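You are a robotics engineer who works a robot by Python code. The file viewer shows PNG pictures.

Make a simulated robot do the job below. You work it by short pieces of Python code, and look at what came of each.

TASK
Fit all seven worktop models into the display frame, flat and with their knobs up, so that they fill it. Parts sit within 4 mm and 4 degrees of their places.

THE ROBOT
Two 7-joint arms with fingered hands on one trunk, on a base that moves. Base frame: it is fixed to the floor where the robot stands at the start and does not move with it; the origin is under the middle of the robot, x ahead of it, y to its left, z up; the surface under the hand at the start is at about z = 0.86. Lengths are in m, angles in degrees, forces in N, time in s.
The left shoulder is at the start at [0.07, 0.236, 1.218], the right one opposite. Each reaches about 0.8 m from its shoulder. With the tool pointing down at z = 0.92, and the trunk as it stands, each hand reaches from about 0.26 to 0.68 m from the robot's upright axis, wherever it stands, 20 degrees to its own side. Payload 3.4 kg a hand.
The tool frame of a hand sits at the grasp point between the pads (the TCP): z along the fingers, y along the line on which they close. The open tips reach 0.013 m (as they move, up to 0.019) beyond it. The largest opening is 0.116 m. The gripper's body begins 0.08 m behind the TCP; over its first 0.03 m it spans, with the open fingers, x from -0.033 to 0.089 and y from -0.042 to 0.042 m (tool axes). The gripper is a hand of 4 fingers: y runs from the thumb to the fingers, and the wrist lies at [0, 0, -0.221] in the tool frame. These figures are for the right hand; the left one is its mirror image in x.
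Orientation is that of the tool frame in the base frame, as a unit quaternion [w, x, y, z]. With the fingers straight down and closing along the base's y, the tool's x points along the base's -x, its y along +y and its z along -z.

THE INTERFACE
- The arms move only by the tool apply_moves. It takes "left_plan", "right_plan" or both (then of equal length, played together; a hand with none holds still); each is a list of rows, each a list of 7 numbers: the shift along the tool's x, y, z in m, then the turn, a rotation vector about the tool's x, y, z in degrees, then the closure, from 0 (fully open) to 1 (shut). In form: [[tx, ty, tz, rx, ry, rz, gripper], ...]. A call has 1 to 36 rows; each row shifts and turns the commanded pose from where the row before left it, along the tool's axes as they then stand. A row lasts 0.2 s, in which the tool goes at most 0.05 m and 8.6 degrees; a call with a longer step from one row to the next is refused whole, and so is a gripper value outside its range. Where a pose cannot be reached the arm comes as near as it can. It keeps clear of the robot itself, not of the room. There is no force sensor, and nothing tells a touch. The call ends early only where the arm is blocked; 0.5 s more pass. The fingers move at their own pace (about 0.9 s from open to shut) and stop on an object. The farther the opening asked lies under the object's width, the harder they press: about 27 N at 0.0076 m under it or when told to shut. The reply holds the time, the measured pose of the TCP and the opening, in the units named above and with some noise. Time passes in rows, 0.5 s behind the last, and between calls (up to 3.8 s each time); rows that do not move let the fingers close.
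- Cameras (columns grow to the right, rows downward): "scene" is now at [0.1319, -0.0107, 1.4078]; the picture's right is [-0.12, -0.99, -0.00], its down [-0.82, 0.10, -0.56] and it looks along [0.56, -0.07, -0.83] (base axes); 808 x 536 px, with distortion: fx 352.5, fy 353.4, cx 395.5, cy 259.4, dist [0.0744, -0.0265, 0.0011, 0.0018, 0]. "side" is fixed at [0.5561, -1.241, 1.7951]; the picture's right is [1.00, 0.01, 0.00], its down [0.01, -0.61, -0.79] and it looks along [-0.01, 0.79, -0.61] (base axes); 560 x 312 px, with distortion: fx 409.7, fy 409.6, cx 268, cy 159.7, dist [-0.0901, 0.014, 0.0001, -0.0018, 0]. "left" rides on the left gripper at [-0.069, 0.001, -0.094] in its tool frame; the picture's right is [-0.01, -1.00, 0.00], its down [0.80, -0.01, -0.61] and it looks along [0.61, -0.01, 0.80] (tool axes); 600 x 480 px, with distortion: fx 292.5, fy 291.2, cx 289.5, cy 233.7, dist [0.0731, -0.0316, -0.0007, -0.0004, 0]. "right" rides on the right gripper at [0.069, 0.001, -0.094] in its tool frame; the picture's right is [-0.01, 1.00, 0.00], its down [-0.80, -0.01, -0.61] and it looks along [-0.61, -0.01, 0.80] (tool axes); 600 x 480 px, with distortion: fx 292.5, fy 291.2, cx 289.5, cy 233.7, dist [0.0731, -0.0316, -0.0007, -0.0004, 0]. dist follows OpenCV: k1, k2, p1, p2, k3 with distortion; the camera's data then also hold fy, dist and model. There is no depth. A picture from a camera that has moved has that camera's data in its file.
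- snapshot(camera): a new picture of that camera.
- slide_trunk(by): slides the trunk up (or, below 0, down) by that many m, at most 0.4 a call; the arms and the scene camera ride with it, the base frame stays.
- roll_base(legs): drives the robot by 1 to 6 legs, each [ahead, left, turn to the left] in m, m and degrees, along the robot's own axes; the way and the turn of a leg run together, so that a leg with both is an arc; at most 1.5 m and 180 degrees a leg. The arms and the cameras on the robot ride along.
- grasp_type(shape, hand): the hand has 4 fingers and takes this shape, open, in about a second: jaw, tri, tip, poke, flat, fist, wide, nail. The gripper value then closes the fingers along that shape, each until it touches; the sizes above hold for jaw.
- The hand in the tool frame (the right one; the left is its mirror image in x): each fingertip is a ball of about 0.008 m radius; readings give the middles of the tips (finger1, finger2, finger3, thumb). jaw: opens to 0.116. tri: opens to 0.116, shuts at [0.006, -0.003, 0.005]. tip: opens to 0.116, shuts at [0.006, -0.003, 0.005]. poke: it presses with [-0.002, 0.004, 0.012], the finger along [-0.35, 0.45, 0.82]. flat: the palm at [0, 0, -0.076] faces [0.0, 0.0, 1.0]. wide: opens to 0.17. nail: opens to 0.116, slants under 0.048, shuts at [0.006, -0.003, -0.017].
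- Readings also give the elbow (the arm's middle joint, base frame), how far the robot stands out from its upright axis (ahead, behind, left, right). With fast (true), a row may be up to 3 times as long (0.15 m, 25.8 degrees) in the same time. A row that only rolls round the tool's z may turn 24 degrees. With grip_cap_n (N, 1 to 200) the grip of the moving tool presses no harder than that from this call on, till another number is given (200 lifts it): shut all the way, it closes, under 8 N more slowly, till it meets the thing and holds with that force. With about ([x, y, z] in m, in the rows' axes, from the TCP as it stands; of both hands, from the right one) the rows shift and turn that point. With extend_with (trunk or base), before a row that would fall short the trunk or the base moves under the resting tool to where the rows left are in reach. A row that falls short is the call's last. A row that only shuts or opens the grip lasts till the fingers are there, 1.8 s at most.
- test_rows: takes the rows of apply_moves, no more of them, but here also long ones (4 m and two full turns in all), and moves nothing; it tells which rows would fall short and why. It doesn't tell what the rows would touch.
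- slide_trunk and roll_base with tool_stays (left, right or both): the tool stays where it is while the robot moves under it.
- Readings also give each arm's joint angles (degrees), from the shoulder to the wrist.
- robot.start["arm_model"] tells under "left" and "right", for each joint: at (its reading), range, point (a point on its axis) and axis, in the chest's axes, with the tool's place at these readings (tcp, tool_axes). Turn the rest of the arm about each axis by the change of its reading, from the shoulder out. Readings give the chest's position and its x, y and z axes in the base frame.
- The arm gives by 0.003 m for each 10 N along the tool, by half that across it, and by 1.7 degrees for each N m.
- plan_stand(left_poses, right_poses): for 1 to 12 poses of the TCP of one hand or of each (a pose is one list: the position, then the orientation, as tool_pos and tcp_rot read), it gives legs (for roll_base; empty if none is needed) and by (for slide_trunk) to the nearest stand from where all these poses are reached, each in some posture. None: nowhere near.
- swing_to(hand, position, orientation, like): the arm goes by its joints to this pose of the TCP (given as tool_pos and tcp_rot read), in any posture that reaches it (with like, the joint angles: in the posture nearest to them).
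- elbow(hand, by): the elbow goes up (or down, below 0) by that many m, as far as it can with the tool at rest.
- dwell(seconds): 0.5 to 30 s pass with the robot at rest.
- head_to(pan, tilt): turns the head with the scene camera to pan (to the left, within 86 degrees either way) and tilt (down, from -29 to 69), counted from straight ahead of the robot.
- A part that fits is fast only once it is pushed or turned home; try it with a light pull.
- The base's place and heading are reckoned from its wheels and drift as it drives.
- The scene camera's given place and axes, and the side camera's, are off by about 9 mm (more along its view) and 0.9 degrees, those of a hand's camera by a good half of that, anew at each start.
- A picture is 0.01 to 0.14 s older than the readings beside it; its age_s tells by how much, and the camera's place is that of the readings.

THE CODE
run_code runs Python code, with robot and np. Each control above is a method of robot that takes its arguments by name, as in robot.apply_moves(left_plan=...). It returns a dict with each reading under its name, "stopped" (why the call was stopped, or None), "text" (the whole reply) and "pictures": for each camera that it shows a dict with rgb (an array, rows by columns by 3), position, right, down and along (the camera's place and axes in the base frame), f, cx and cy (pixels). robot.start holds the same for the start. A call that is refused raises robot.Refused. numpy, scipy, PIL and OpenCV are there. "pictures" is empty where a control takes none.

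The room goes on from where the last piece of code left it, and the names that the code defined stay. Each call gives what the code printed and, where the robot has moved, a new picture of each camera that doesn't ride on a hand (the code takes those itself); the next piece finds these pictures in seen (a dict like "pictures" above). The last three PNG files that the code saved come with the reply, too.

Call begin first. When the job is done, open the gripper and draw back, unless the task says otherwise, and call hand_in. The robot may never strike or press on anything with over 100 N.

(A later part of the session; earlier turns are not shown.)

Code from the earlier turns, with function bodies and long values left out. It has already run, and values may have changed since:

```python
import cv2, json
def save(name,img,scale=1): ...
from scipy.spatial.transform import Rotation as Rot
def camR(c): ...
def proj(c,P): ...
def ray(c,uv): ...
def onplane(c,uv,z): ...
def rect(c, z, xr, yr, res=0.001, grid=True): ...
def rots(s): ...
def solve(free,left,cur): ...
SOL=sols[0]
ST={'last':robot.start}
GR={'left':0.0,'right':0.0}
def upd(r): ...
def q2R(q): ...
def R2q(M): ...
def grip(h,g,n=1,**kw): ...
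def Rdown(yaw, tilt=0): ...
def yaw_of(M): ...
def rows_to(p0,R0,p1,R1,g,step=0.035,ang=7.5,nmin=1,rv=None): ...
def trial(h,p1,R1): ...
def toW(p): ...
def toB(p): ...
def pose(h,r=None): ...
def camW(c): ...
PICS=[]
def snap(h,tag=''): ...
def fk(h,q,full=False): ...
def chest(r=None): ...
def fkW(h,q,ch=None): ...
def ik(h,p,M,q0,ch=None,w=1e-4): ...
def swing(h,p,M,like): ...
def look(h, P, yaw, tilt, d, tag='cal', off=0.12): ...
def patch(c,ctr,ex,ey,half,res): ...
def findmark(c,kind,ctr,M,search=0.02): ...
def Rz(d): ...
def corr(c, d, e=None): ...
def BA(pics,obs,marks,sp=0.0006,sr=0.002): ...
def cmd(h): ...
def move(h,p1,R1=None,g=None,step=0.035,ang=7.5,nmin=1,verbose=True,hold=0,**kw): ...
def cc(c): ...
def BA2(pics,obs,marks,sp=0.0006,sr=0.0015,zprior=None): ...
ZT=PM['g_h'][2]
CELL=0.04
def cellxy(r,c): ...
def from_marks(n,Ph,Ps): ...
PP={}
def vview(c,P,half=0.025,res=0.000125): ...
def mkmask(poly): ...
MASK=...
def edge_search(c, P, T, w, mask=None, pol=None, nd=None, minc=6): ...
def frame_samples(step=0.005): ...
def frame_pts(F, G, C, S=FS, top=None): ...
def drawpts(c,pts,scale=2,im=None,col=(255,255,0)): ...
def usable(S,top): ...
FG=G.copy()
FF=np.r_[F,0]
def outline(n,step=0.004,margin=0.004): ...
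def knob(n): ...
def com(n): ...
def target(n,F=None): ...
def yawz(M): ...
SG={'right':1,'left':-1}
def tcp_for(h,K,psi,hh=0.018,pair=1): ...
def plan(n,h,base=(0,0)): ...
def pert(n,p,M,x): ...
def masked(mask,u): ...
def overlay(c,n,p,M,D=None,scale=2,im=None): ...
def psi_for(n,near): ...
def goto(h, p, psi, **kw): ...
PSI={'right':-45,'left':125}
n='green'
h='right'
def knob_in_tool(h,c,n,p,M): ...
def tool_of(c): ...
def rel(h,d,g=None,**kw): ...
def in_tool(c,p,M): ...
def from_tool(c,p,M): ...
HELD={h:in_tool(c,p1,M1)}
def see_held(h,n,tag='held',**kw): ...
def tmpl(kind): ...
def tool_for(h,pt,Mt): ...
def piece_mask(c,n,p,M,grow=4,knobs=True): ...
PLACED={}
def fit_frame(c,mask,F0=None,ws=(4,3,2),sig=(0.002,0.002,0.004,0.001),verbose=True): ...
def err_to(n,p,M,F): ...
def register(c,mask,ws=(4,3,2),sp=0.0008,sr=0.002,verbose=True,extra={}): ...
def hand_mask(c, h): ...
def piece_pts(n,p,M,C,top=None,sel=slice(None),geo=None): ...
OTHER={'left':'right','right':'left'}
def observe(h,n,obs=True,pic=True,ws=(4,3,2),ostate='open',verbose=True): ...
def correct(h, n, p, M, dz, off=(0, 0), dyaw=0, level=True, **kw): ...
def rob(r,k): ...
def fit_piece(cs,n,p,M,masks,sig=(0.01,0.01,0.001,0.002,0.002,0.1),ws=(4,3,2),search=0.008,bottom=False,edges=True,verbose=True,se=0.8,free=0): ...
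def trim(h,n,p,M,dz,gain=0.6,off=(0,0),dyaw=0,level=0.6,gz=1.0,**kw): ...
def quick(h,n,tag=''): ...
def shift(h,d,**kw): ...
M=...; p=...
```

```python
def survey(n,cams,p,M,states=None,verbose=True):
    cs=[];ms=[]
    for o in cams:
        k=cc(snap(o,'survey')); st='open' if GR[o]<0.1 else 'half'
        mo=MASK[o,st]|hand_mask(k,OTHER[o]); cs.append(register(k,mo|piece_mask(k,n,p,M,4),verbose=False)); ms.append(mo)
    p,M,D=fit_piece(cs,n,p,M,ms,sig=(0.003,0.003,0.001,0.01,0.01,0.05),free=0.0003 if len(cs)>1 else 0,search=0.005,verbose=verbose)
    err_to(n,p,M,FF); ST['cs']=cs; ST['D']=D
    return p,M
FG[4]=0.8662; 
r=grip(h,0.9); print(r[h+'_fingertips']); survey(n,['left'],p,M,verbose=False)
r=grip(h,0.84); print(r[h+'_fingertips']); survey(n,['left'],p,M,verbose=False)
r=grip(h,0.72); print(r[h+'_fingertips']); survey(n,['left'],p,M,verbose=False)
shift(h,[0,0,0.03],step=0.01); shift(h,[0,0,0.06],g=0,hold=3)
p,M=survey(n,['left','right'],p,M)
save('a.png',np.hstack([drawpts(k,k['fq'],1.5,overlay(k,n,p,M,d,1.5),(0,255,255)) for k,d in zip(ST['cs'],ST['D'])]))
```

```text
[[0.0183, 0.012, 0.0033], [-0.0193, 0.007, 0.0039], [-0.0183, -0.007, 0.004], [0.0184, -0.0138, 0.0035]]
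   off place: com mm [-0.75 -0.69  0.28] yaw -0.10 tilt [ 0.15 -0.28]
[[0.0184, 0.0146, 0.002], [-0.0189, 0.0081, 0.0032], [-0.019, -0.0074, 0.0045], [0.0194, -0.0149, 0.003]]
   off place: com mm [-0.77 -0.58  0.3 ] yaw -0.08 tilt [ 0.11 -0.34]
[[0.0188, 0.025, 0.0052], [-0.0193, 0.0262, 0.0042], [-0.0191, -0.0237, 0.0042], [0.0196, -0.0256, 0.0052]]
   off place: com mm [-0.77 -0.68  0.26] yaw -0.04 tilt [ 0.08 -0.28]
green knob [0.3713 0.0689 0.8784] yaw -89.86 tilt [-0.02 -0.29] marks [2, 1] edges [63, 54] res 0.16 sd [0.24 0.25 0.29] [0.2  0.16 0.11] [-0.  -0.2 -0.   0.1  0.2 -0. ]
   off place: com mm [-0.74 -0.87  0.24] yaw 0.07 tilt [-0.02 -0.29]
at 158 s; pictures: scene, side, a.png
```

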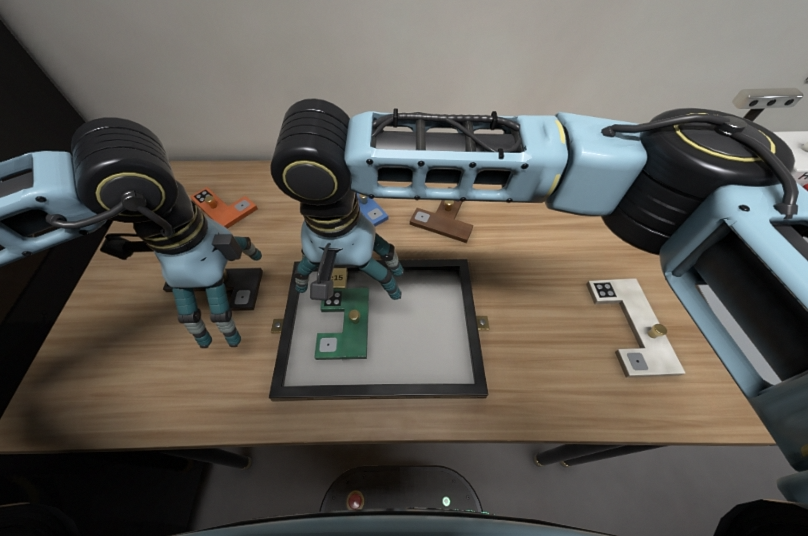

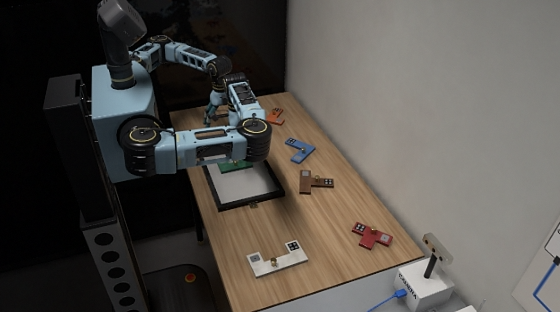

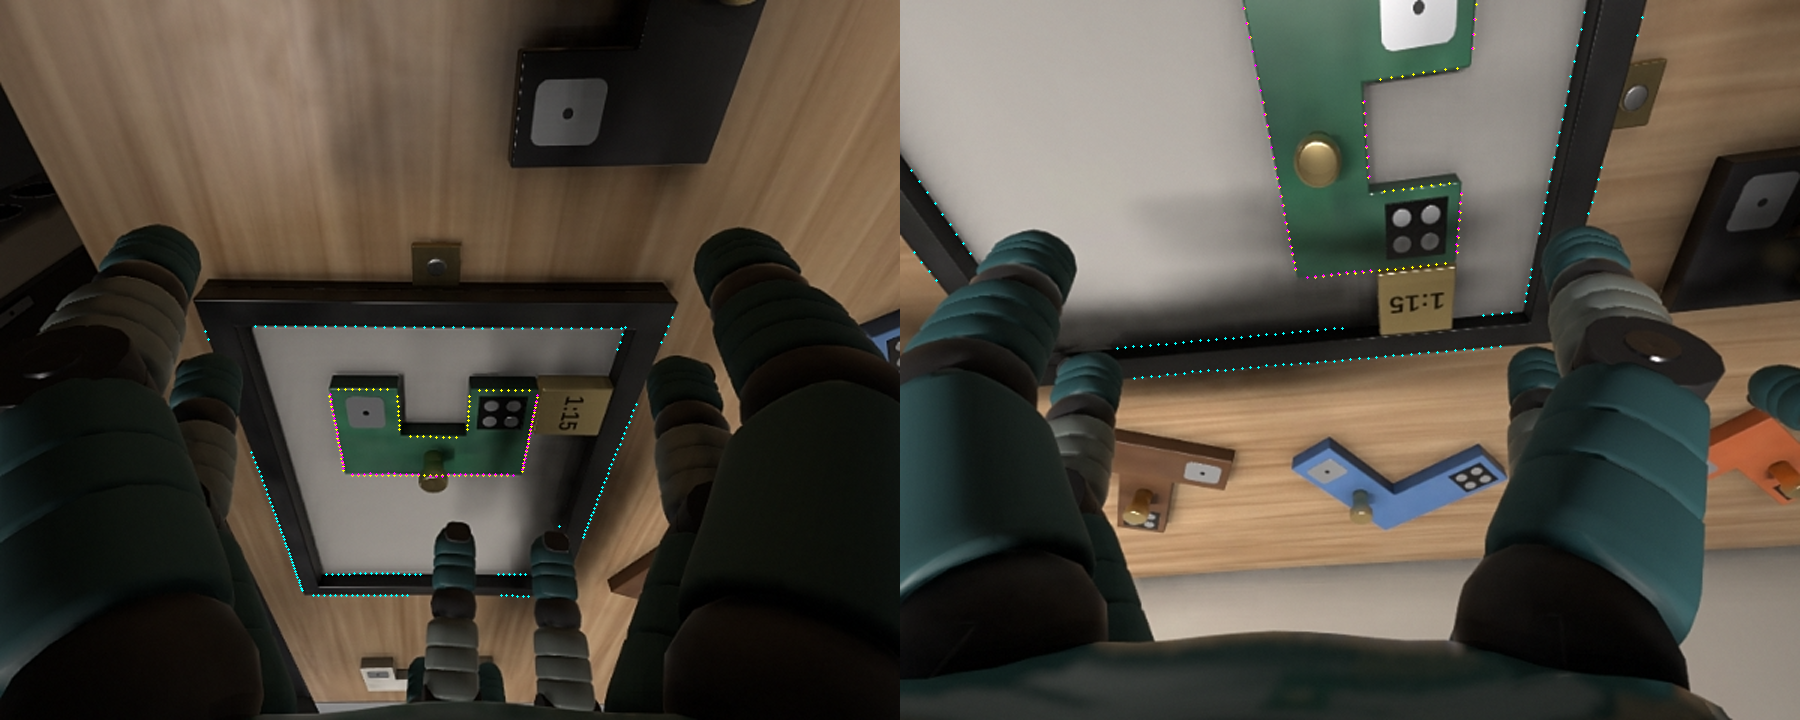

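```python
PLACED['green']=(p,M)
goto('left',[0.45,0.30,1.0],45)
look('right',[0.43,0.11,0.878],-90,25,0.19,'top'); PSI['right']=-90
k=register(cc(PICS[-1]),MASK['right','open'])
a=rect(k,0.8782,(0.36,0.50),(0.02,0.20),0.0002,grid=False)
look('right',[0.36,0.07,0.878],-90,25,0.27,'top')
k2=register(cc(PICS[-1]),MASK['right','open'])
def gridlines(im,xr,yr,res,F=None):
    im=im.copy(); MF=Rz(np.degrees(FF[2]))
    for r in range(6):
        for c_ in range(8):
            P=MF@cellxy(r-2.5,c_-3.5)+[FF[0],FF[1],0]; u=(int(round((yr[1]-P[1])/res)),int(round((xr[1]-P[0])/res)))
            cv2.drawMarker(im,u,(255,255,0),cv2.MARKER_CROSS,14,1)
    return im
save('a.png',gridlines(a,(0.36,0.50),(0.02,0.20),0.0002),1.5)
save('b.png',gridlines(rect(k2,0.8782,(0.24,0.50),(-0.14,0.20),0.00025,grid=False),(0.24,0.50),(-0.14,0.20),0.00025))
```

```text
left at [0.4526 0.2977 0.9965] err mm [ 2.6 -2.3 -3.5] deg [-0.25  0.06  0.06] w 0.1158
right at [0.4315 0.1066 0.9537] err mm [2.5 1.4 0.9] deg [-0.01  0.09 -0.3 ] w 0.1159
   j [70.5, 14.5, -80.0, 93.5, 77.4, -71.4, 75.8]
reg right [ 0.87 -0.76  1.93] [-0.1  -0.06  0.12] n 151 res 0.24 [('green', [-0.2, 0.0])]
right at [0.3595 0.0719 1.0322] err mm [ 0.5 -0.8 -0.2] deg [-0.01  0.09 -0.3 ] w 0.1159
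   j [75.7, 23.2, -74.6, 115.9, 82.1, -79.2, 90.0]
reg right [ 0.24 -0.54 -0.32] [-0.03 -0.04 -0.06] n 230 res 0.23 [('green', [-0.0, 0.1]), ('green', [-0.3, 0.1])]
at 165 s; pictures: scene, side, a.png, b.png
```

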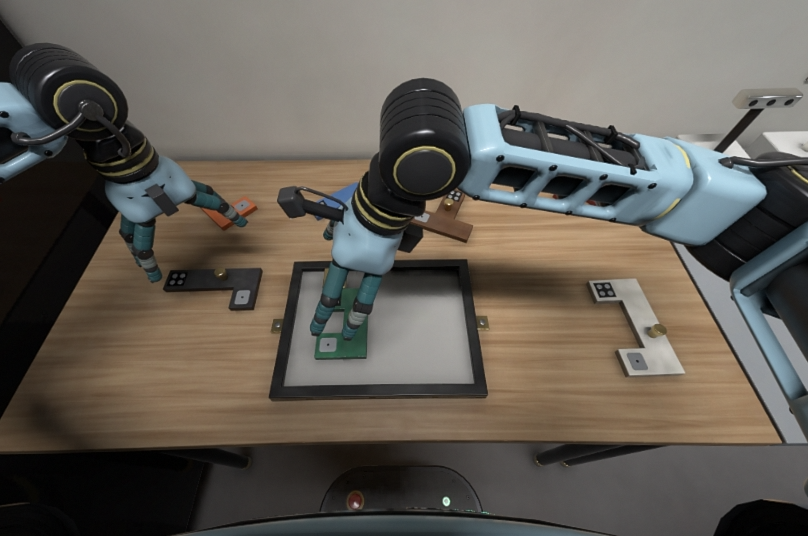

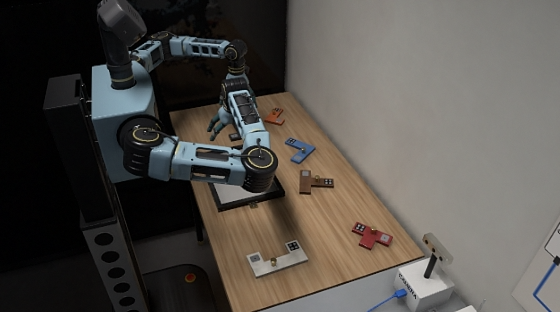

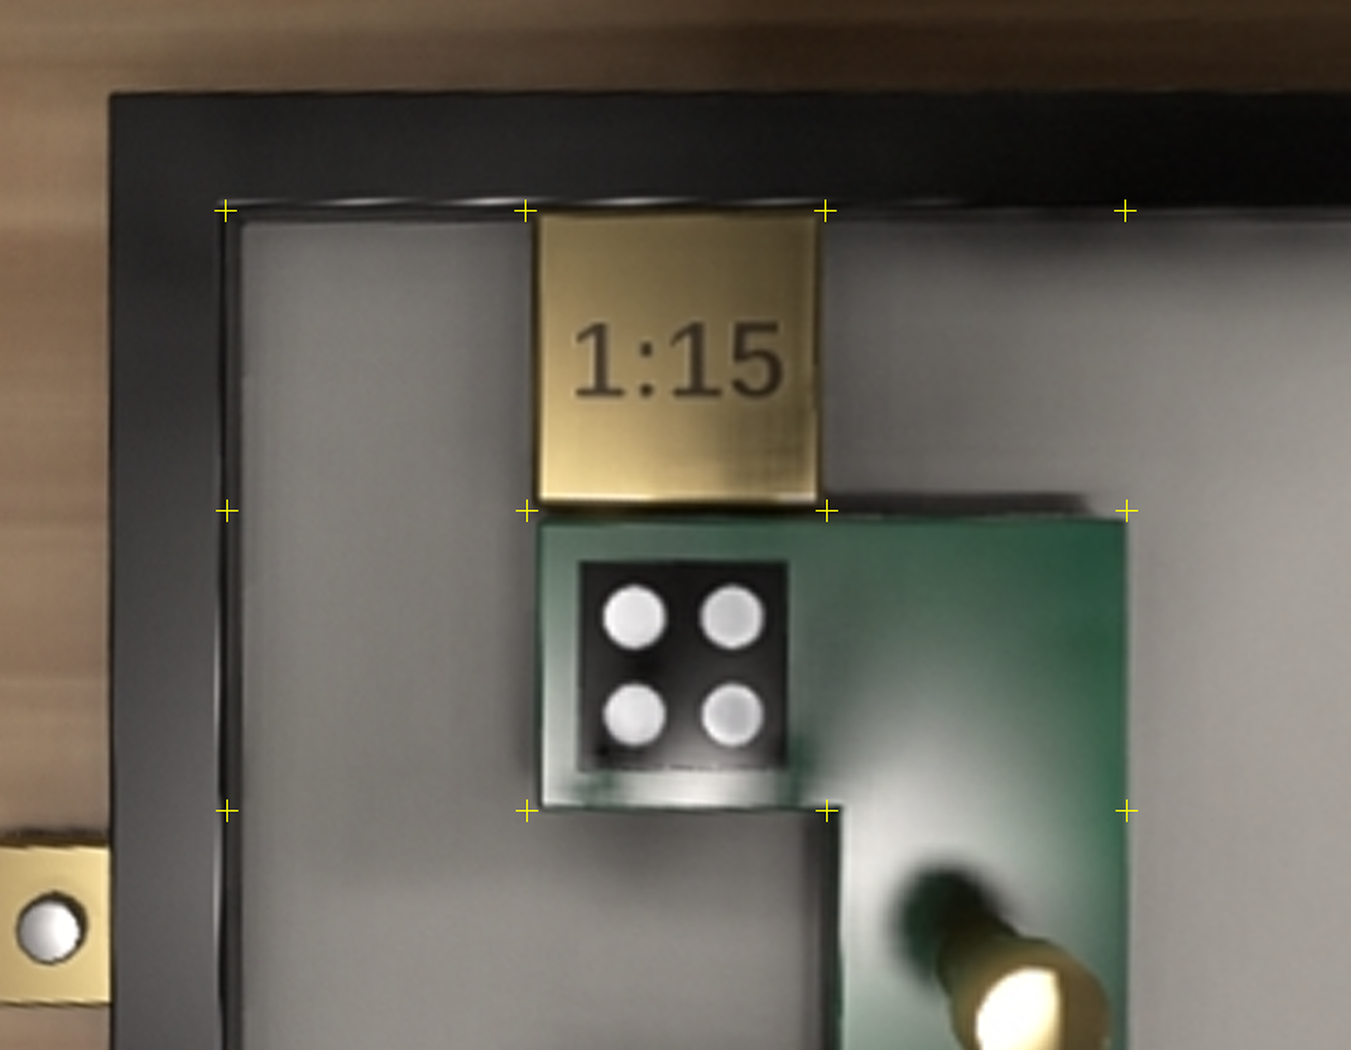

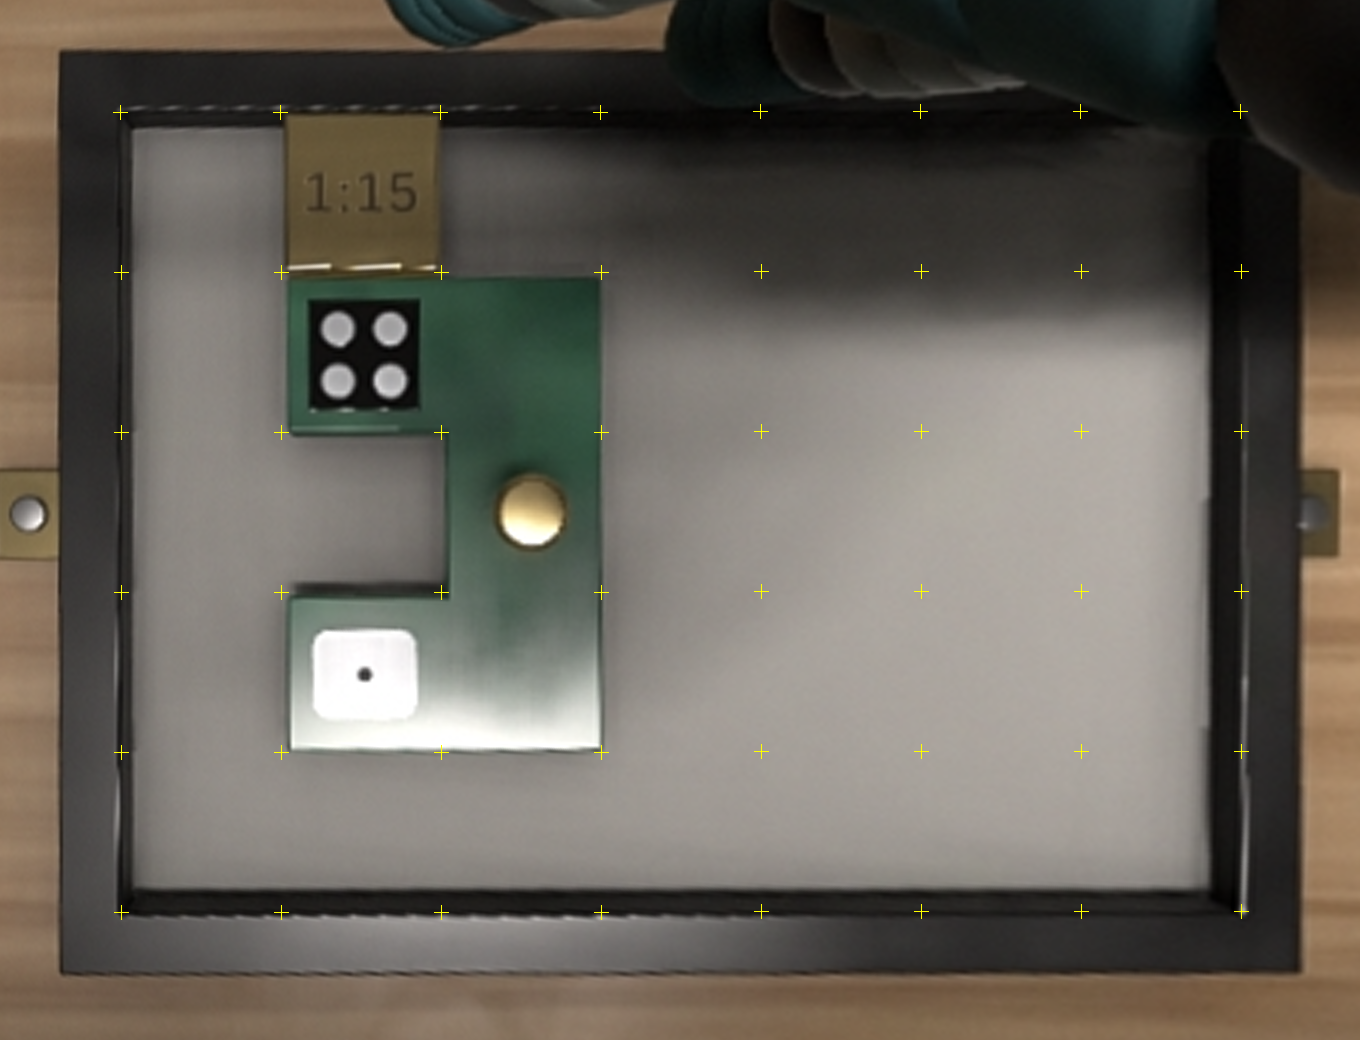

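```python
FG[4]=0.8672; ZTOP=0.8783
def usable(S,top): return top|((S[:,0]==0)&(S[:,2]==1))
def nominal(n):
    k,cs=SOL[n]; M=Rz(90*k); ctr=np.mean([cellxy(r-2,c-3) for r,c in cs],0)
    MF=Rz(np.degrees(FF[2])); return MF@(ctr-M@com(n))+[FF[0],FF[1],ZTOP],MF@M
OWN={cell:n_ for n_,(k_,cs_) in SOL.items() for cell in cs_}
def dev(n,p,M):
    pt,Mt=nominal(n); d=(p+M@com(n))-(pt+Mt@com(n)); return np.array([d[0],d[1],np.radians((yawz(M)-yawz(Mt)+180)%360-180)])
CTR={n_:np.mean([cellxy(r-2,c-3) for r,c in SOL[n_][1]],0) for n_ in SOL}
def gaps(X):
    out=[]
    def disp(n_,P):
        if n_ is None: return np.zeros(2)
        r=P-CTR[n_]; x=X[n_]; return np.array([x[0]-x[2]*r[1],x[1]+x[2]*r[0]])
    for (r,c),a in OWN.items():
        for dr,dc in((1,0),(-1,0),(0,1),(0,-1)):
            b=OWN.get((r+dr,c+dc))
            if b==a or (b and b<a): continue
            nn=cellxy(dr,dc)/CELL; tt=cellxy(dc,-dr)/CELL
            g0=0.0014 if (b or (r+dr,c+dc)==(0,1)) else 0.0012
            for t in(-0.02,0.02):
                P=cellxy(r-2,c-3)+nn*0.02+tt*t; out.append((a,b,g0+(disp(b,P)-disp(a,P))@nn[:2]))
    return out
from scipy.optimize import minimize
AIM={}
def replan():
    fixed={n_:dev(n_,*PLACED[n_]) for n_ in PLACED}; rest=[n_ for n_ in SOL if n_ not in PLACED]
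    def X(x): return {**fixed,**{n_:x[3*i:3*i+3]*[1e-3,1e-3,1e-2] for i,n_ in enumerate(rest)}}
    def g(x): return np.array([v for a,b,v in gaps(X(x)) if a in rest or b in rest])*1e3
    g0=g(np.zeros(3*len(rest))); J=np.array([g(e)-g0 for e in np.eye(3*len(rest))]).T
    s=minimize(lambda x:np.log(np.exp(-4*(g0+J@x)).sum())+0.01*(x@x),np.zeros(3*len(rest)))
    XX=X(s.x); G_=gaps(XX)
    for n_ in SOL:
        if n_ in rest: AIM[n_]=XX[n_]
        print('%-7s'%n_,'placed' if n_ in PLACED else 'aim   ',(XX[n_][:2]*1e3).round(2),'%.2f deg'%np.degrees(XX[n_][2]),'min gap %.2f'%(1e3*min(v for a,b,v in G_ if n_ in(a,b))))
def target(n,F=None):
    pt,Mt=nominal(n); x=AIM.get(n,np.zeros(3)); C=pt+Mt@com(n)+[x[0],x[1],0]; M=Rz(np.degrees(x[2]))@Mt
    return C-M@com(n),M
cs=[k,k2]; p,M,D=fit_piece(cs,'green',*PLACED['green'],[MASK['right','open']]*2,free=0.0003); PLACED['green']=(p,M)
replan()
goto('right',[0.40,-0.06,0.99],0); goto('right',[0.41,-0.03,0.975],90)
n='orange';h='left'
psi=psi_for(n,0); K=PP[n][0]+PP[n][1]@knob(n); p,M=tcp_for(h,K,psi); print(psi,p)
goto(h,p+[-0.015,0,0.085],psi,hold=2)
c=cc(snap(h,'hover')); p1,M1,D=fit_piece([c],n,*PP[n],[MASK[h,'open']],search=0.015)
print(ST['last'][h+'_joint angles'])
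save('a.png',overlay(c,n,p1,M1,D[0]))
```

```text
green knob [0.3716 0.0689 0.8783] yaw -89.76 tilt [-0.05 -0.23] marks [1, 2] edges [30, 71] res 0.35 sd [0.23 0.22 0.37] [0.11 0.11 0.1 ] [ 0.   0.1 -0.2 -0.  -0.1  0.2]
orange  aim    [-0.35 -0.24] 0.03 deg min gap 1.12
brown   aim    [-0.2  -0.42] 0.17 deg min gap 1.05
red     aim    [-0.05 -0.2 ] -0.01 deg min gap 1.07
black   aim    [-0.04 -0.01] 0.00 deg min gap 1.12
green   placed [-0.5  -0.93] 0.17 deg min gap 0.86
blue    aim    [ 0.1  -0.25] -0.06 deg min gap 0.95
white   aim    [-0.12 -0.57] 0.01 deg min gap 0.86
right at [ 0.4016 -0.059   0.9878] err mm [ 1.6  1.  -2.2] deg [-0.05  0.36 -0.32] w 0.1159
right at [ 0.4111 -0.029   0.9748] err mm [ 1.1  1.  -0.2] deg [-0.17  0.44  0.02] w 0.1159
2.0 [0.61022776 0.37026898 0.89374965]
left at [0.5962 0.3681 0.9759] err mm [ 1.  -2.2 -2.8] deg [-0.32  0.17 -0.11] w 0.1158
orange knob [0.6291 0.3713 0.8697] yaw -43.82 tilt [-0.   -0.02] marks [1] edges [54] res 0.65 sd [0.27 0.21 0.63] [0.11 0.11 0.18] 
[82.2, 43.1, -78.1, 55.9, -98.2, 92.1, -76.0]
at 173 s; pictures: scene, side, a.png
```

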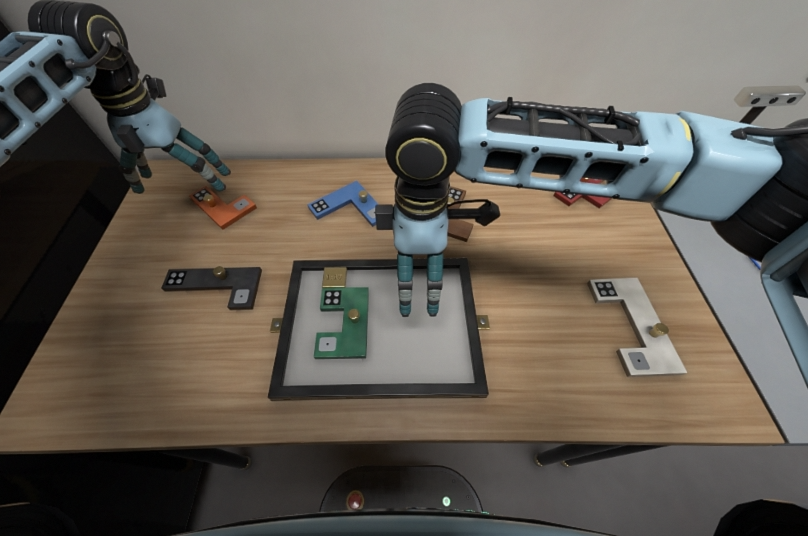

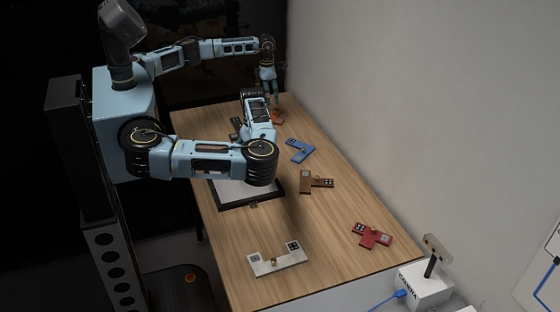

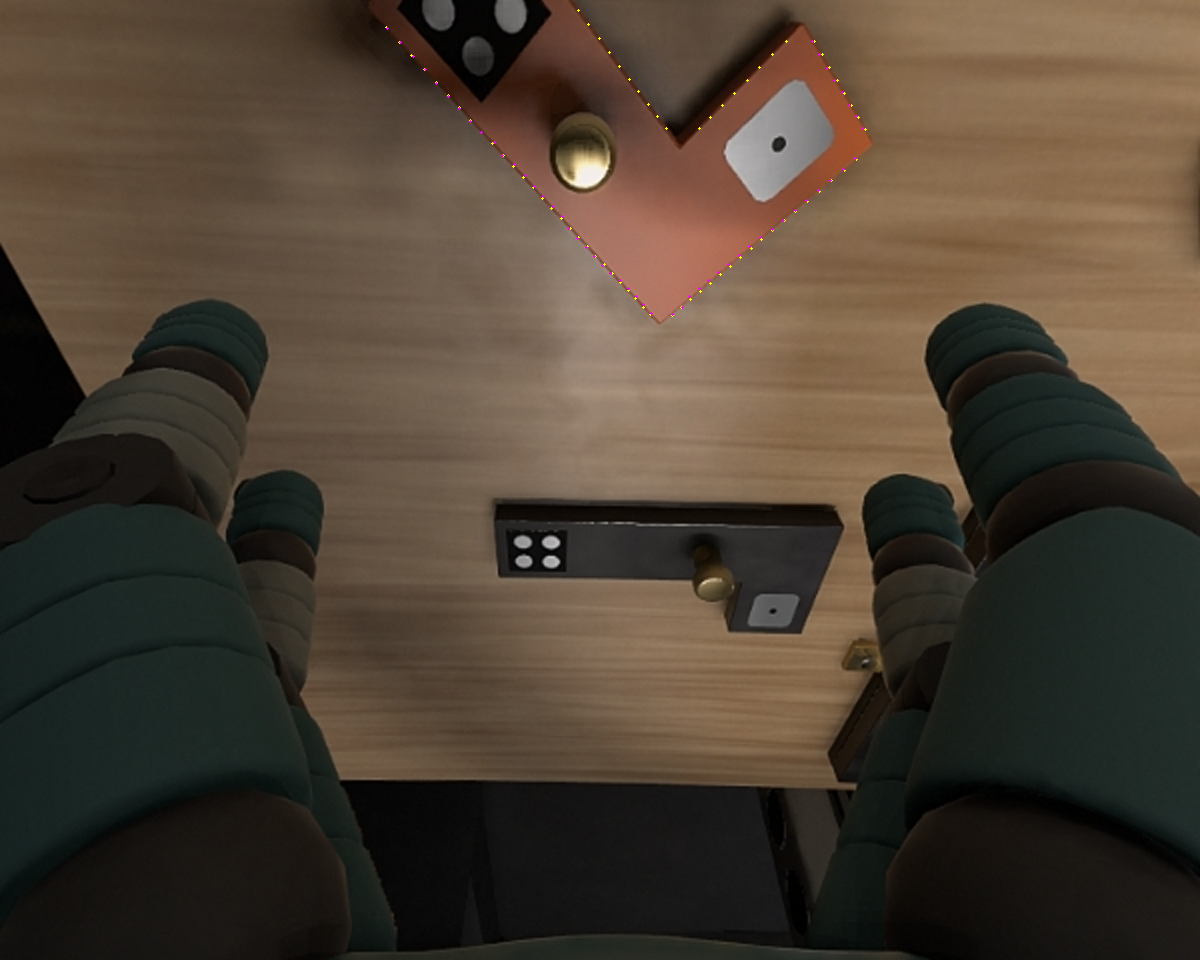

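```python
MASK['left','half']=mkmask([(0,560),(60,450),(170,410),(290,360),(350,330),(420,298),(475,312),(490,370),(430,430),(385,480),(280,560),(280,590),(370,530),(435,458),(490,465),(500,520),(435,610),(360,690),(400,930),(800,930),(800,690),(735,600),(672,500),(692,460),(755,462),(835,535),(870,545),(790,455),(705,375),(712,315),(765,298),(840,340),(960,395),(1080,425),(1200,520),(1200,960),(0,960)])
def tilt_fix(h,psi):
    # commanded orientation that cancels the standing orientation error
    return Rdown(psi)
def approach(h,n,psi,p1,M1,zk=0.0145,pic=True):
    K=p1+M1@knob(n); K[2]=ZT if K[2]<0.875 else ZTOP
    p,M=tcp_for(h,K,psi); bias=pose(h)[0]-cmd(h)[0]
    move(h,p+[0,0,0.022]-bias,M,g=0.64,step=0.02,hold=3); PSI[h]=psi
    for i in range(5):
        c=cc(snap(h,'pre')); p1,M1,D=fit_piece([c],n,p1,M1,[MASK[h,'half']],sig=(0.005,0.005,0.001,0.002,0.002,0.05),search=0.01,verbose=(i==0))
        kt=knob_in_tool(h,c,n,p1,M1); e=kt-np.array([SG[h]*0.019,0,zk]); print('  knob off',(e*1e3).round(1))
        if i and abs(e[0])<0.0007 and abs(e[1])<0.0012 and abs(e[2])<0.001: break
        assert np.abs(e[:2]).max()<0.008 and e[2]<0.04
        if i<4: rel(h,e*(1 if i==0 else 0.75)-([0,0,0.002] if i==0 else np.zeros(3)),step=0.008,hold=2,verbose=False)
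    HELD[h]=in_tool(c,p1,M1); PP[n]=(p1,M1)
    if pic:
        im=c['rgb'].copy(); mk=MASK[h,'half']; im[mk]=im[mk]//2+np.array([50,0,0],np.uint8)
        save('a.png',overlay(c,n,p1,M1,D[0],2,cv2.resize(im,None,fx=2,fy=2)))
    return p1,M1
PP[n]=(p1,M1); psi=psi_for(n,0)
p1,M1=approach(h,n,psi,p1,M1)
```

```text
left at [0.6132 0.3706 0.9132] err mm [ 4.2 -2.5 -4.8] deg [-0.38 -0.17  0.36] w 0.0411
orange knob [0.6296 0.3703 0.8709] yaw -43.95 tilt [-0.   -0.06] marks [2] edges [48] res 0.52 sd [0.04 0.05 0.13] [0.11 0.11 0.05] 
  knob off [ 0.8 -0.4 29.1]
  knob off [-1.1  0.8  3.4]
  knob off [ 0.7 -0.2  0.7]
  knob off [-0.4 -0.1  0.4]
at 178 s; pictures: scene, side, a.png
```

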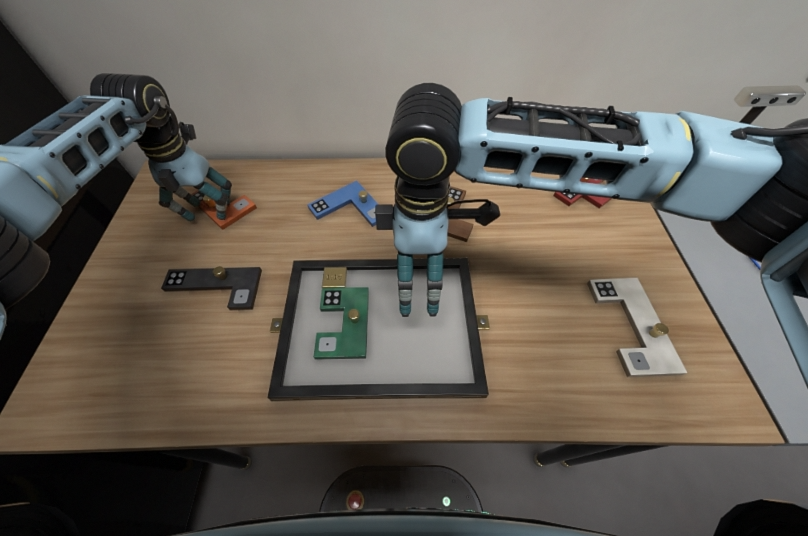

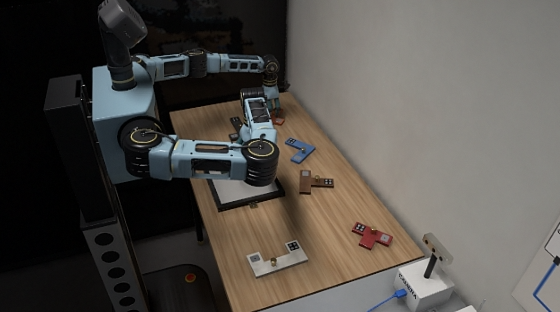

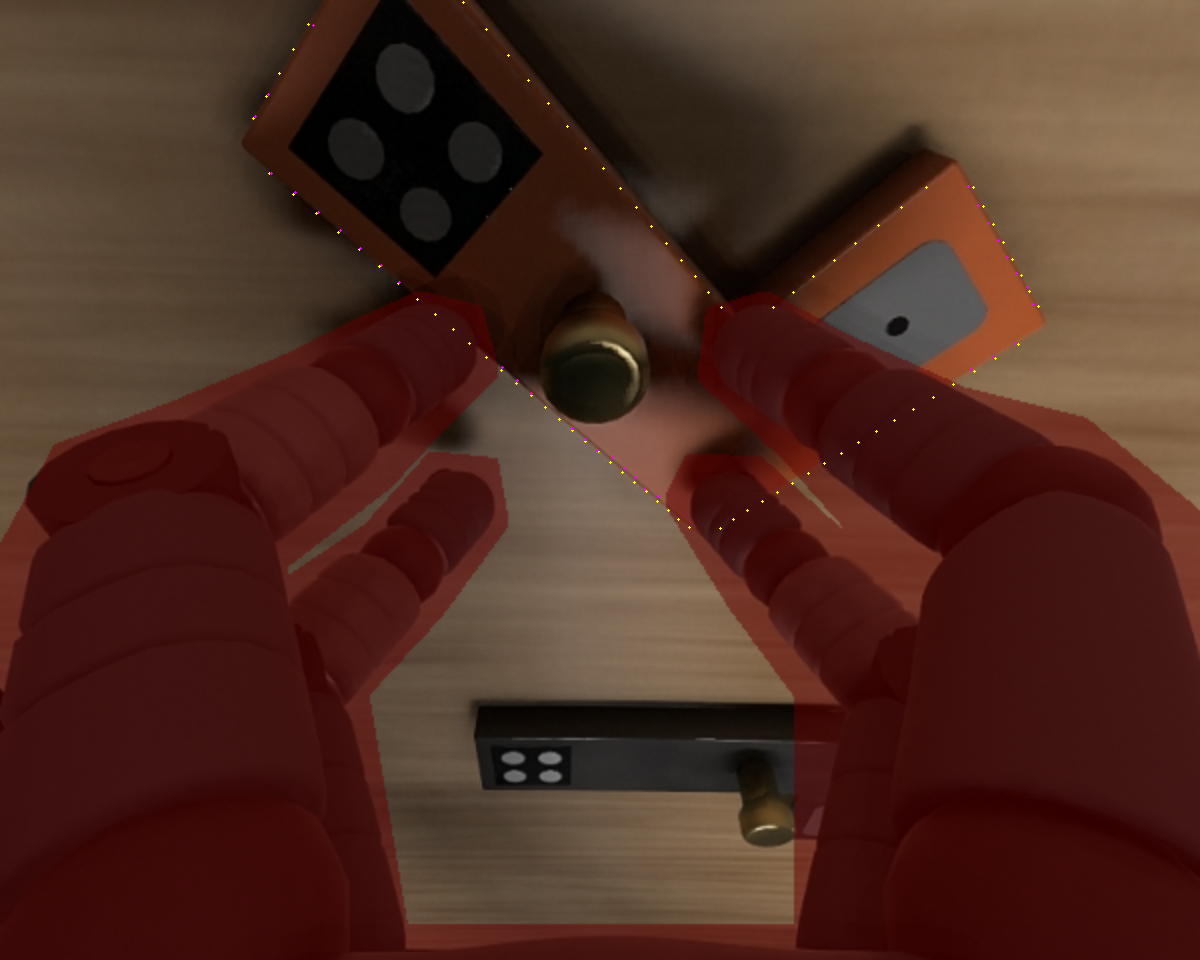

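```python
def pinch(h):
    grip(h,0.8); grip(h,1.0,grip_cap_n=20); r=grip(h,1.0,2); print(r[h+'_gripper_width'],r[h+'_fingertips'])
mr=MASK['right','held']; ml=np.zeros_like(mr)
for s_ in(18,24,30): ml|=np.roll(mr,s_,axis=1)
ml[300:,:200]=True; ml[215:,430:]=True; ml[330:465,205:365]=False
MASK['left','held']=ml
pinch(h)
c,p1,M1,D=see_held(h,n)
shift(h,[0,0,0.015],step=0.008,hold=3)
c,p1,M1,D=see_held(h,n,ws=(6,4,3,2)); upd(robot.dwell(seconds=2)); c,p1,M1,D=see_held(h,n)
im=c['rgb'].copy(); mk=MASK[h,'held']; im[mk]=im[mk]//2+np.array([50,0,0],np.uint8)
save('a.png',overlay(c,n,p1,M1,D[0],2,cv2.resize(im,None,fx=2,fy=2)))
```

```text
0.0066 [[-0.0192, 0.0117, 0.0036], [0.0187, 0.005, 0.0036], [0.0189, -0.0049, 0.0034], [-0.0192, -0.0112, 0.0035]]
orange knob [0.6311 0.3705 0.8715] yaw -43.91 tilt [-0.14 -0.  ] marks [2] edges [32] res 0.26 sd [0.04 0.07 0.17] [0.24 0.38 0.08] 
   in tool: knob [-0.0195 -0.0003  0.0139] yaw -134.72 tilt [-0.11 -0.26]
orange knob [0.6288 0.371  0.887 ] yaw -43.71 tilt [-0.26 -0.02] marks [2] edges [31] res 0.16 sd [0.04 0.06 0.15] [0.21 0.33 0.07] 
   in tool: knob [-0.0195 -0.0003  0.0139] yaw -134.74 tilt [ 0.12 -0.21]
orange knob [0.6287 0.3712 0.887 ] yaw -43.70 tilt [-0.34  0.01] marks [2] edges [30] res 0.14 sd [0.04 0.06 0.15] [0.21 0.33 0.07] 
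   in tool: knob [-0.0195 -0.0003  0.0139] yaw -134.75 tilt [ 0.2  -0.19]
at 185 s; pictures: scene, side, a.png
```

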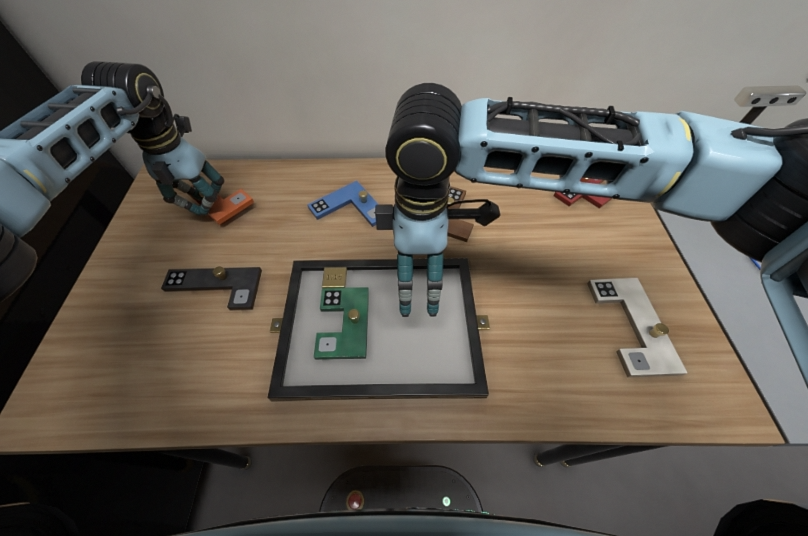

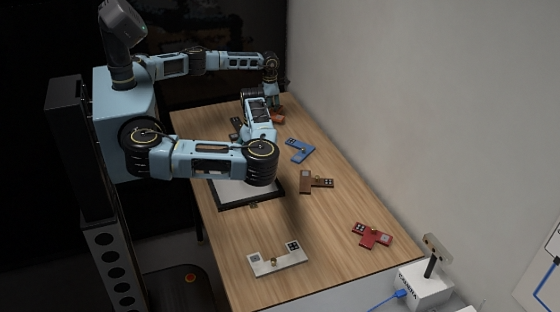

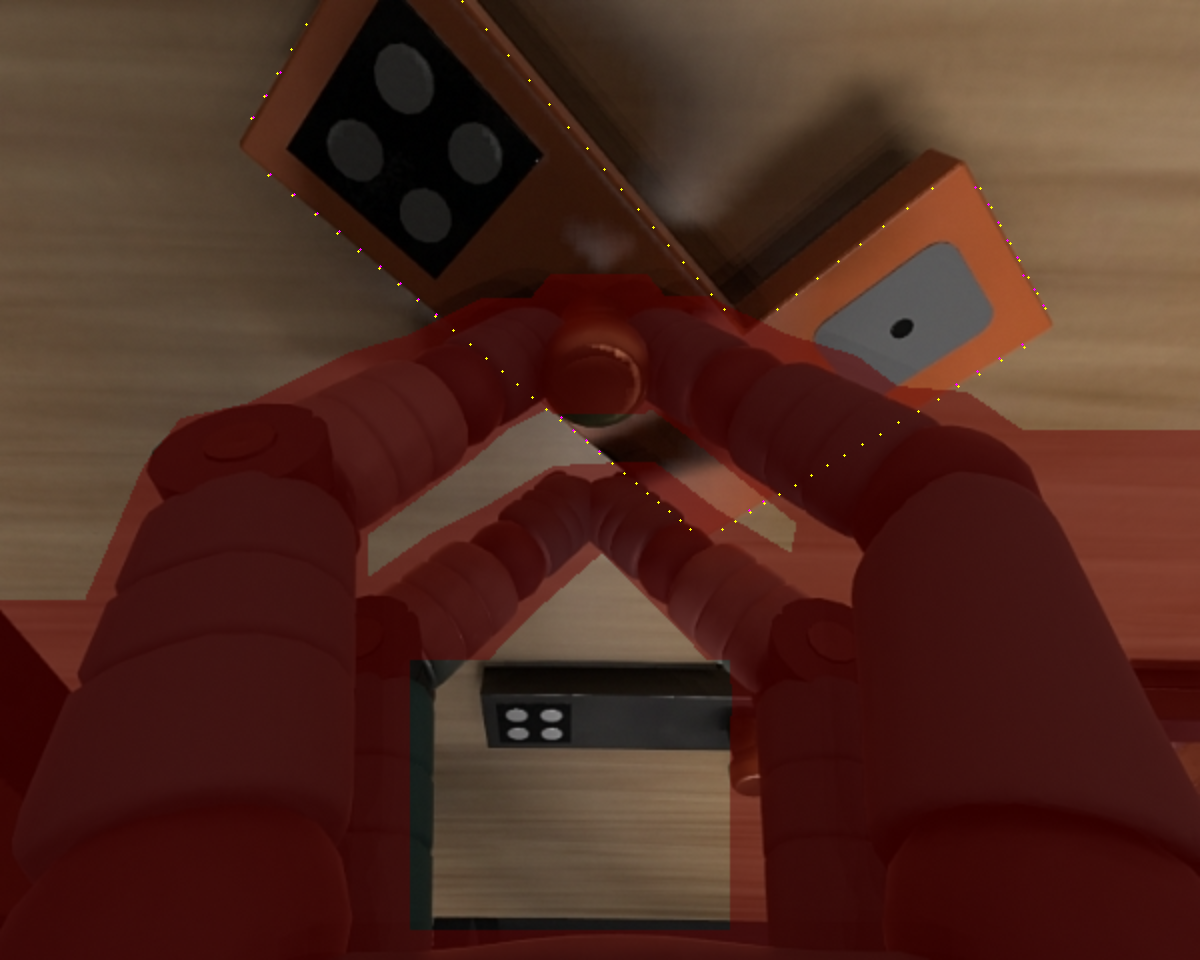

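```python
ml=mkmask([(15,850),(115,580),(148,460),(180,415),(300,403),(385,360),(440,345),(520,305),(560,305),(570,285),(630,285),(640,305),(680,308),(760,348),(850,375),(950,425),(1000,435),(1040,490),(1200,780),(1200,960),(0,960),(0,900)])
m=np.zeros((480,600),np.uint8)
for poly in ([(470,450),(545,405),(575,432),(630,430),(655,408),(720,455),(850,545),(850,600),(790,590),(720,542),(640,470),(555,468),(500,515),(430,540),(362,592),(365,530)],
             [(440,690),(525,605),(595,548),(665,610),(755,700),(765,930),(440,930)]):
    cv2.fillPoly(m,[(np.array(poly)/2).astype(np.int32)],1)
MASK['left','held']=ml&~(cv2.erode(m,np.ones((5,5),np.uint8))>0)
def carry(h,n,psi_t,zc=0.955,dz=0.03,via=None):
    tp,tM=tool_for(h,*target(n)); ps=psi_t+((yaw_of(tM)-psi_t+180)%360-180); print('to',tp.round(4),ps)
    bias=pose(h)[0]-cmd(h)[0]; p0,M0=cmd(h)
    move(h,[p0[0],p0[1],zc],step=0.02,verbose=False)
    if via is not None: goto(h,[via[0],via[1],zc],(PSI[h]+ps)/2,step=0.025,ang=6,verbose=False)
    goto(h,[tp[0]-bias[0],tp[1]-bias[1],zc],ps,step=0.025,ang=6)
    bias=pose(h)[0]-cmd(h)[0]; dM=cmd(h)[1]@pose(h)[1].T
    move(h,tp+[0,0,dz]-bias,dM@tM,step=0.015,hold=2); print(ST['last'][h+'_joint angles'],ST['last']['stands out'])
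carry(h,n,-45)
p,M=observe(h,n)
```

```text
to [0.398  0.1636 0.8923] -44.65329175877514
left at [0.3997 0.163  0.9542] err mm [ 3.8 -3.4 -0.8] deg [-0.12 -0.19  0.4 ] w 0.0066
left at [0.3957 0.1618 0.9226] err mm [ 1.5 -5.2 -0.5] deg [ 0.01 -0.02  0.22] w 0.0066
[70.3, 51.3, -83.2, 119.8, -104.6, 88.7, -66.7] [0.485, 0.263, 0.496, 0.379]
reg left [-0.17  0.45 -0.54] [ 0.03 -0.02 -0.01] n 15 res 0.14 []
reg right [ 0.45 -0.17  0.32] [ 0.   -0.06  0.1 ] n 118 res 0.08 [('green', [0.0, -0.0]), ('green', [0.1, -0.1])]
orange knob [0.4099 0.1488 0.9088] yaw -89.97 tilt [ 0.08 -0.12] marks [2, 2] edges [34, 38] res 0.19 sd [0.29 0.32 0.31] [0.21 0.16 0.06] [-0.  -0.1 -0.1  0.   0.1  0.1]
   in tool: knob [-0.0197 -0.0004  0.0142] yaw -134.80 tilt [ 0.19 -0.24]
   off place: com mm [-1.68 -0.81 30.54] yaw -0.07 tilt [ 0.08 -0.12]
at 191 s; pictures: scene, side, a.png
```

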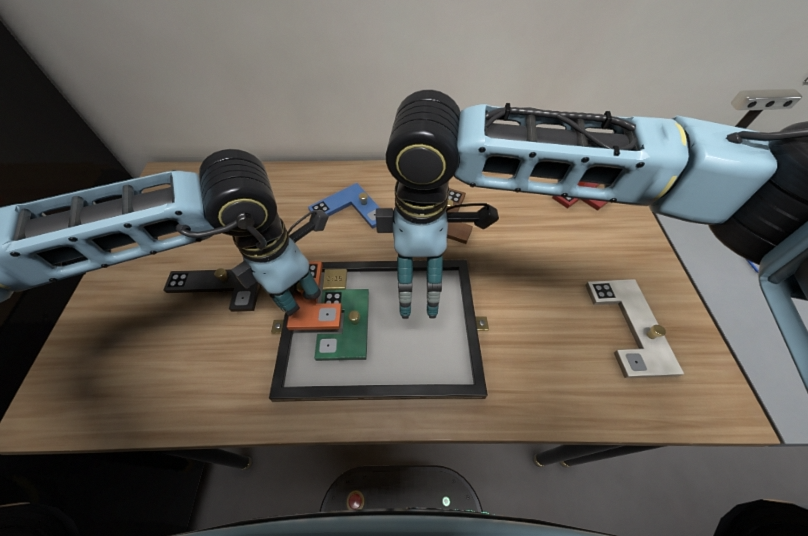

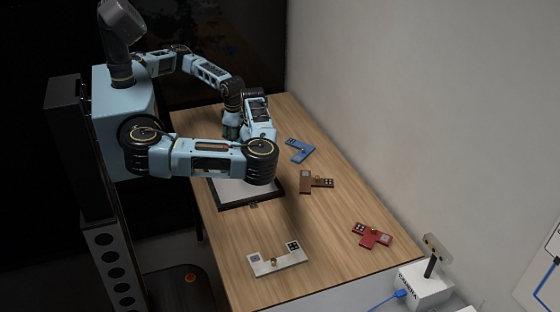

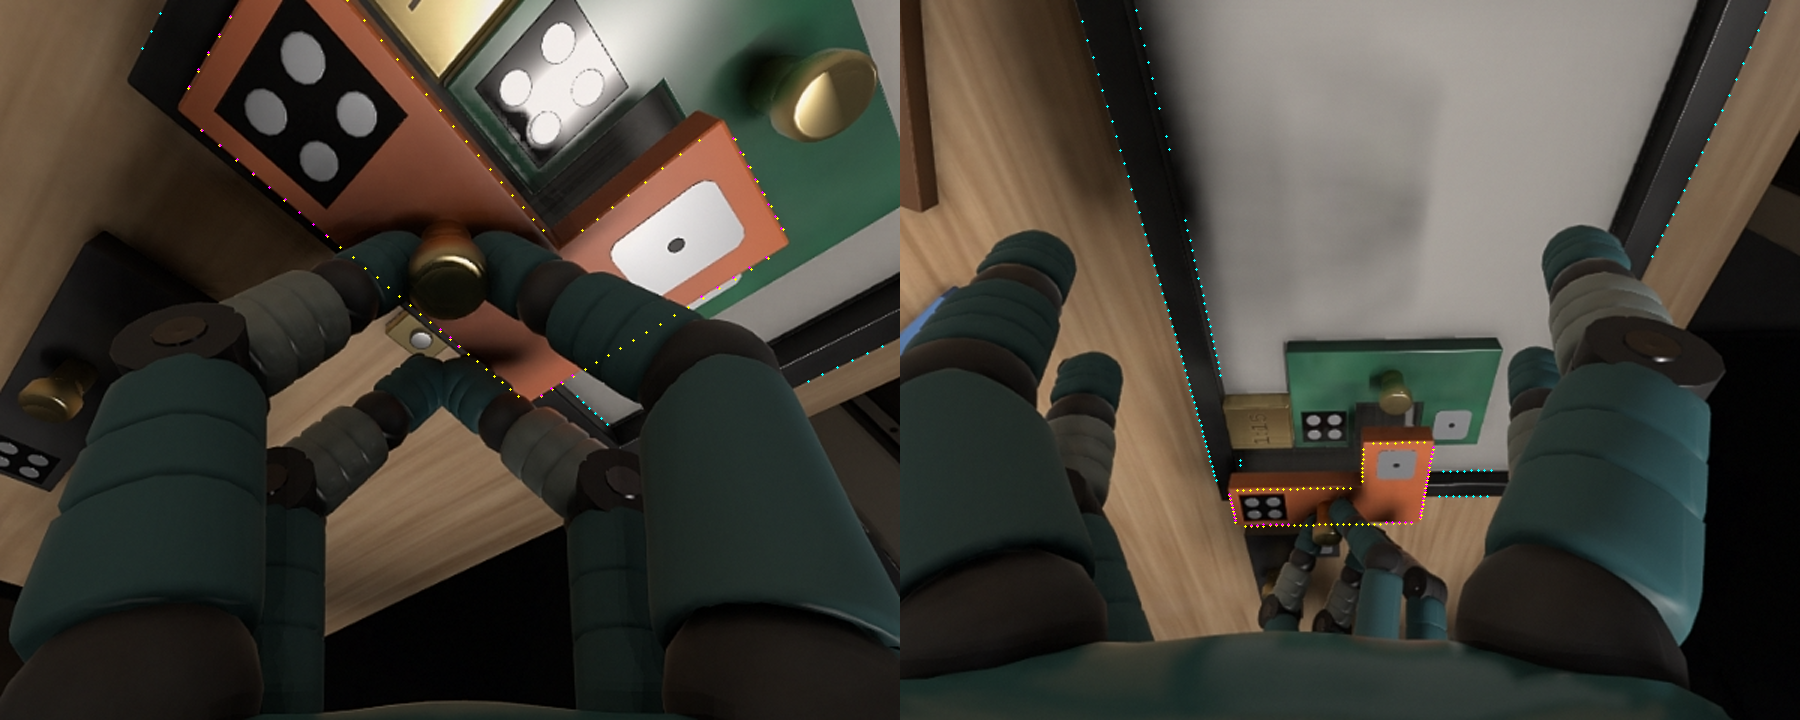

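```python
def centre(h,n,dz,tol=0.0004,tyaw=0.25,N=8,obs=True):
    p,M,d,dy=quick(h,n,'c')
    for i in range(N):
        if i and np.abs(d[:2]).max()<tol and abs(dy)<tyaw and abs(d[2]-dz)<0.0012: break
        big=np.abs(d[:2]).max()>0.0012
        trim(h,n,p,M,dz,gain=0.9 if big else 0.6,gz=1.0 if i==0 else 0.7,level=0.8 if i==0 else 0.4,step=0.006)
        p,M,d,dy=quick(h,n,'c%d'%i)
    return p,M,d,dy
def insert(h,n,p,M,d,step=0.003,N=9,end=-0.0004,lim=0.0022):
    ref=cmd(h)[0][2]-d[2]
    for i in range(N):
        dz=max(d[2]-step,end)
        trim(h,n,p,M,dz,gain=0.5,level=0.0)
        p,M,d,dy=quick(h,n,'i%d'%i)
        press=d[2]-(cmd(h)[0][2]-ref); print('      press %.1f'%(press*1e3),(HELD[h][0]+HELD[h][1]@knob(n)).round(4))
        if d[2]<0.0004: return True,p,M,d,dy
        if press>lim or np.degrees(np.hypot(*M[:2,2]))>2.0: print('BLOCKED'); return False,p,M,d,dy
    return False,p,M,d,dy
p,M,d,dy=centre(h,n,0.0145)
ok,p,M,d,dy=insert(h,n,p,M,d); print(ok)
p,M=observe(h,n,verbose=False)
```

```text
c off [-1.68 -0.8  30.52] yaw -0.07 tilt [ 0.08 -0.12] | read-cmd [ 1.5 -5.2 -0.5] t 191.1
c0 off [-0.33  1.48 14.76] yaw -0.21 tilt [ 0.01 -0.25] | read-cmd [ 1.3 -3.4  0.8] t 192.1
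c1 off [ 0.93  0.26 13.25] yaw -0.22 tilt [ 0.   -0.19] | read-cmd [ 3.3 -3.3 -1.1] t 192.7
c2 off [-0.21 -0.48 13.6 ] yaw -0.22 tilt [0.01 0.17] | read-cmd [ 3.1 -2.9 -0.8] t 193.2
c3 off [-0.24 -0.43 13.76] yaw -0.21 tilt [0.07 0.27] | read-cmd [ 3.  -3.1 -1.4] t 193.6
c4 off [ 0.38 -0.03 14.72] yaw 0.25 tilt [0.1  0.31] | read-cmd [ 1.7 -3.1 -1.7] t 194.1
c5 off [ 0.97 -0.32 14.9 ] yaw 0.31 tilt [-0.27 -0.21] | read-cmd [ 2.1 -3.3 -1.6] t 194.6
c6 off [-1.38 -1.37 15.17] yaw -0.23 tilt [-0.26  0.19] | read-cmd [ 3.  -3.8  0.6] t 195.3
c7 off [ 0.56  0.87 14.16] yaw -0.14 tilt [-0.32 -0.01] | read-cmd [ 2.4 -4.4 -0.5] t 195.9
i0 off [ 0.76  0.59 12.33] yaw -0.11 tilt [-0.22 -0.  ] | read-cmd [ 3.2 -4.  -0.7] t 196.5
      press 1.2 [-0.0197 -0.0004  0.0139]
i1 off [-0.49  0.67  8.07] yaw 0.32 tilt [-0.23 -0.17] | read-cmd [ 2.4 -3.9 -0.7] t 197.2
      press -0.1 [-0.0201 -0.0002  0.0135]
i2 off [ 0.18 -0.51  5.38] yaw -0.12 tilt [-0.13 -0.3 ] | read-cmd [ 2.3 -3.7 -0.5] t 197.9
      press 0.2 [-0.0196 -0.0004  0.0138]
i3 off [-0.62  0.79  2.98] yaw -0.03 tilt [-0.42 -0.6 ] | read-cmd [ 1.5 -3.3  0.1] t 198.7
      press 0.8 [-0.0196 -0.0005  0.0139]
i4 off [-0.87 -0.5   0.65] yaw -0.17 tilt [ 0.13 -0.  ] | read-cmd [ 1.4 -4.  -0. ] t 199.3
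      press 1.5 [-0.0202  0.0001  0.0141]
i5 off [-0.62 -0.2  -0.12] yaw -0.09 tilt [0.02 0.01] | read-cmd [ 0.9 -4.4  0.9] t 199.8
      press 1.8 [-0.02   -0.0001  0.0138]
True
   off place: com mm [-0.62 -0.2  -0.11] yaw -0.09 tilt [0.04 0.02]
at 200 s; pictures: scene, side, a.png
```

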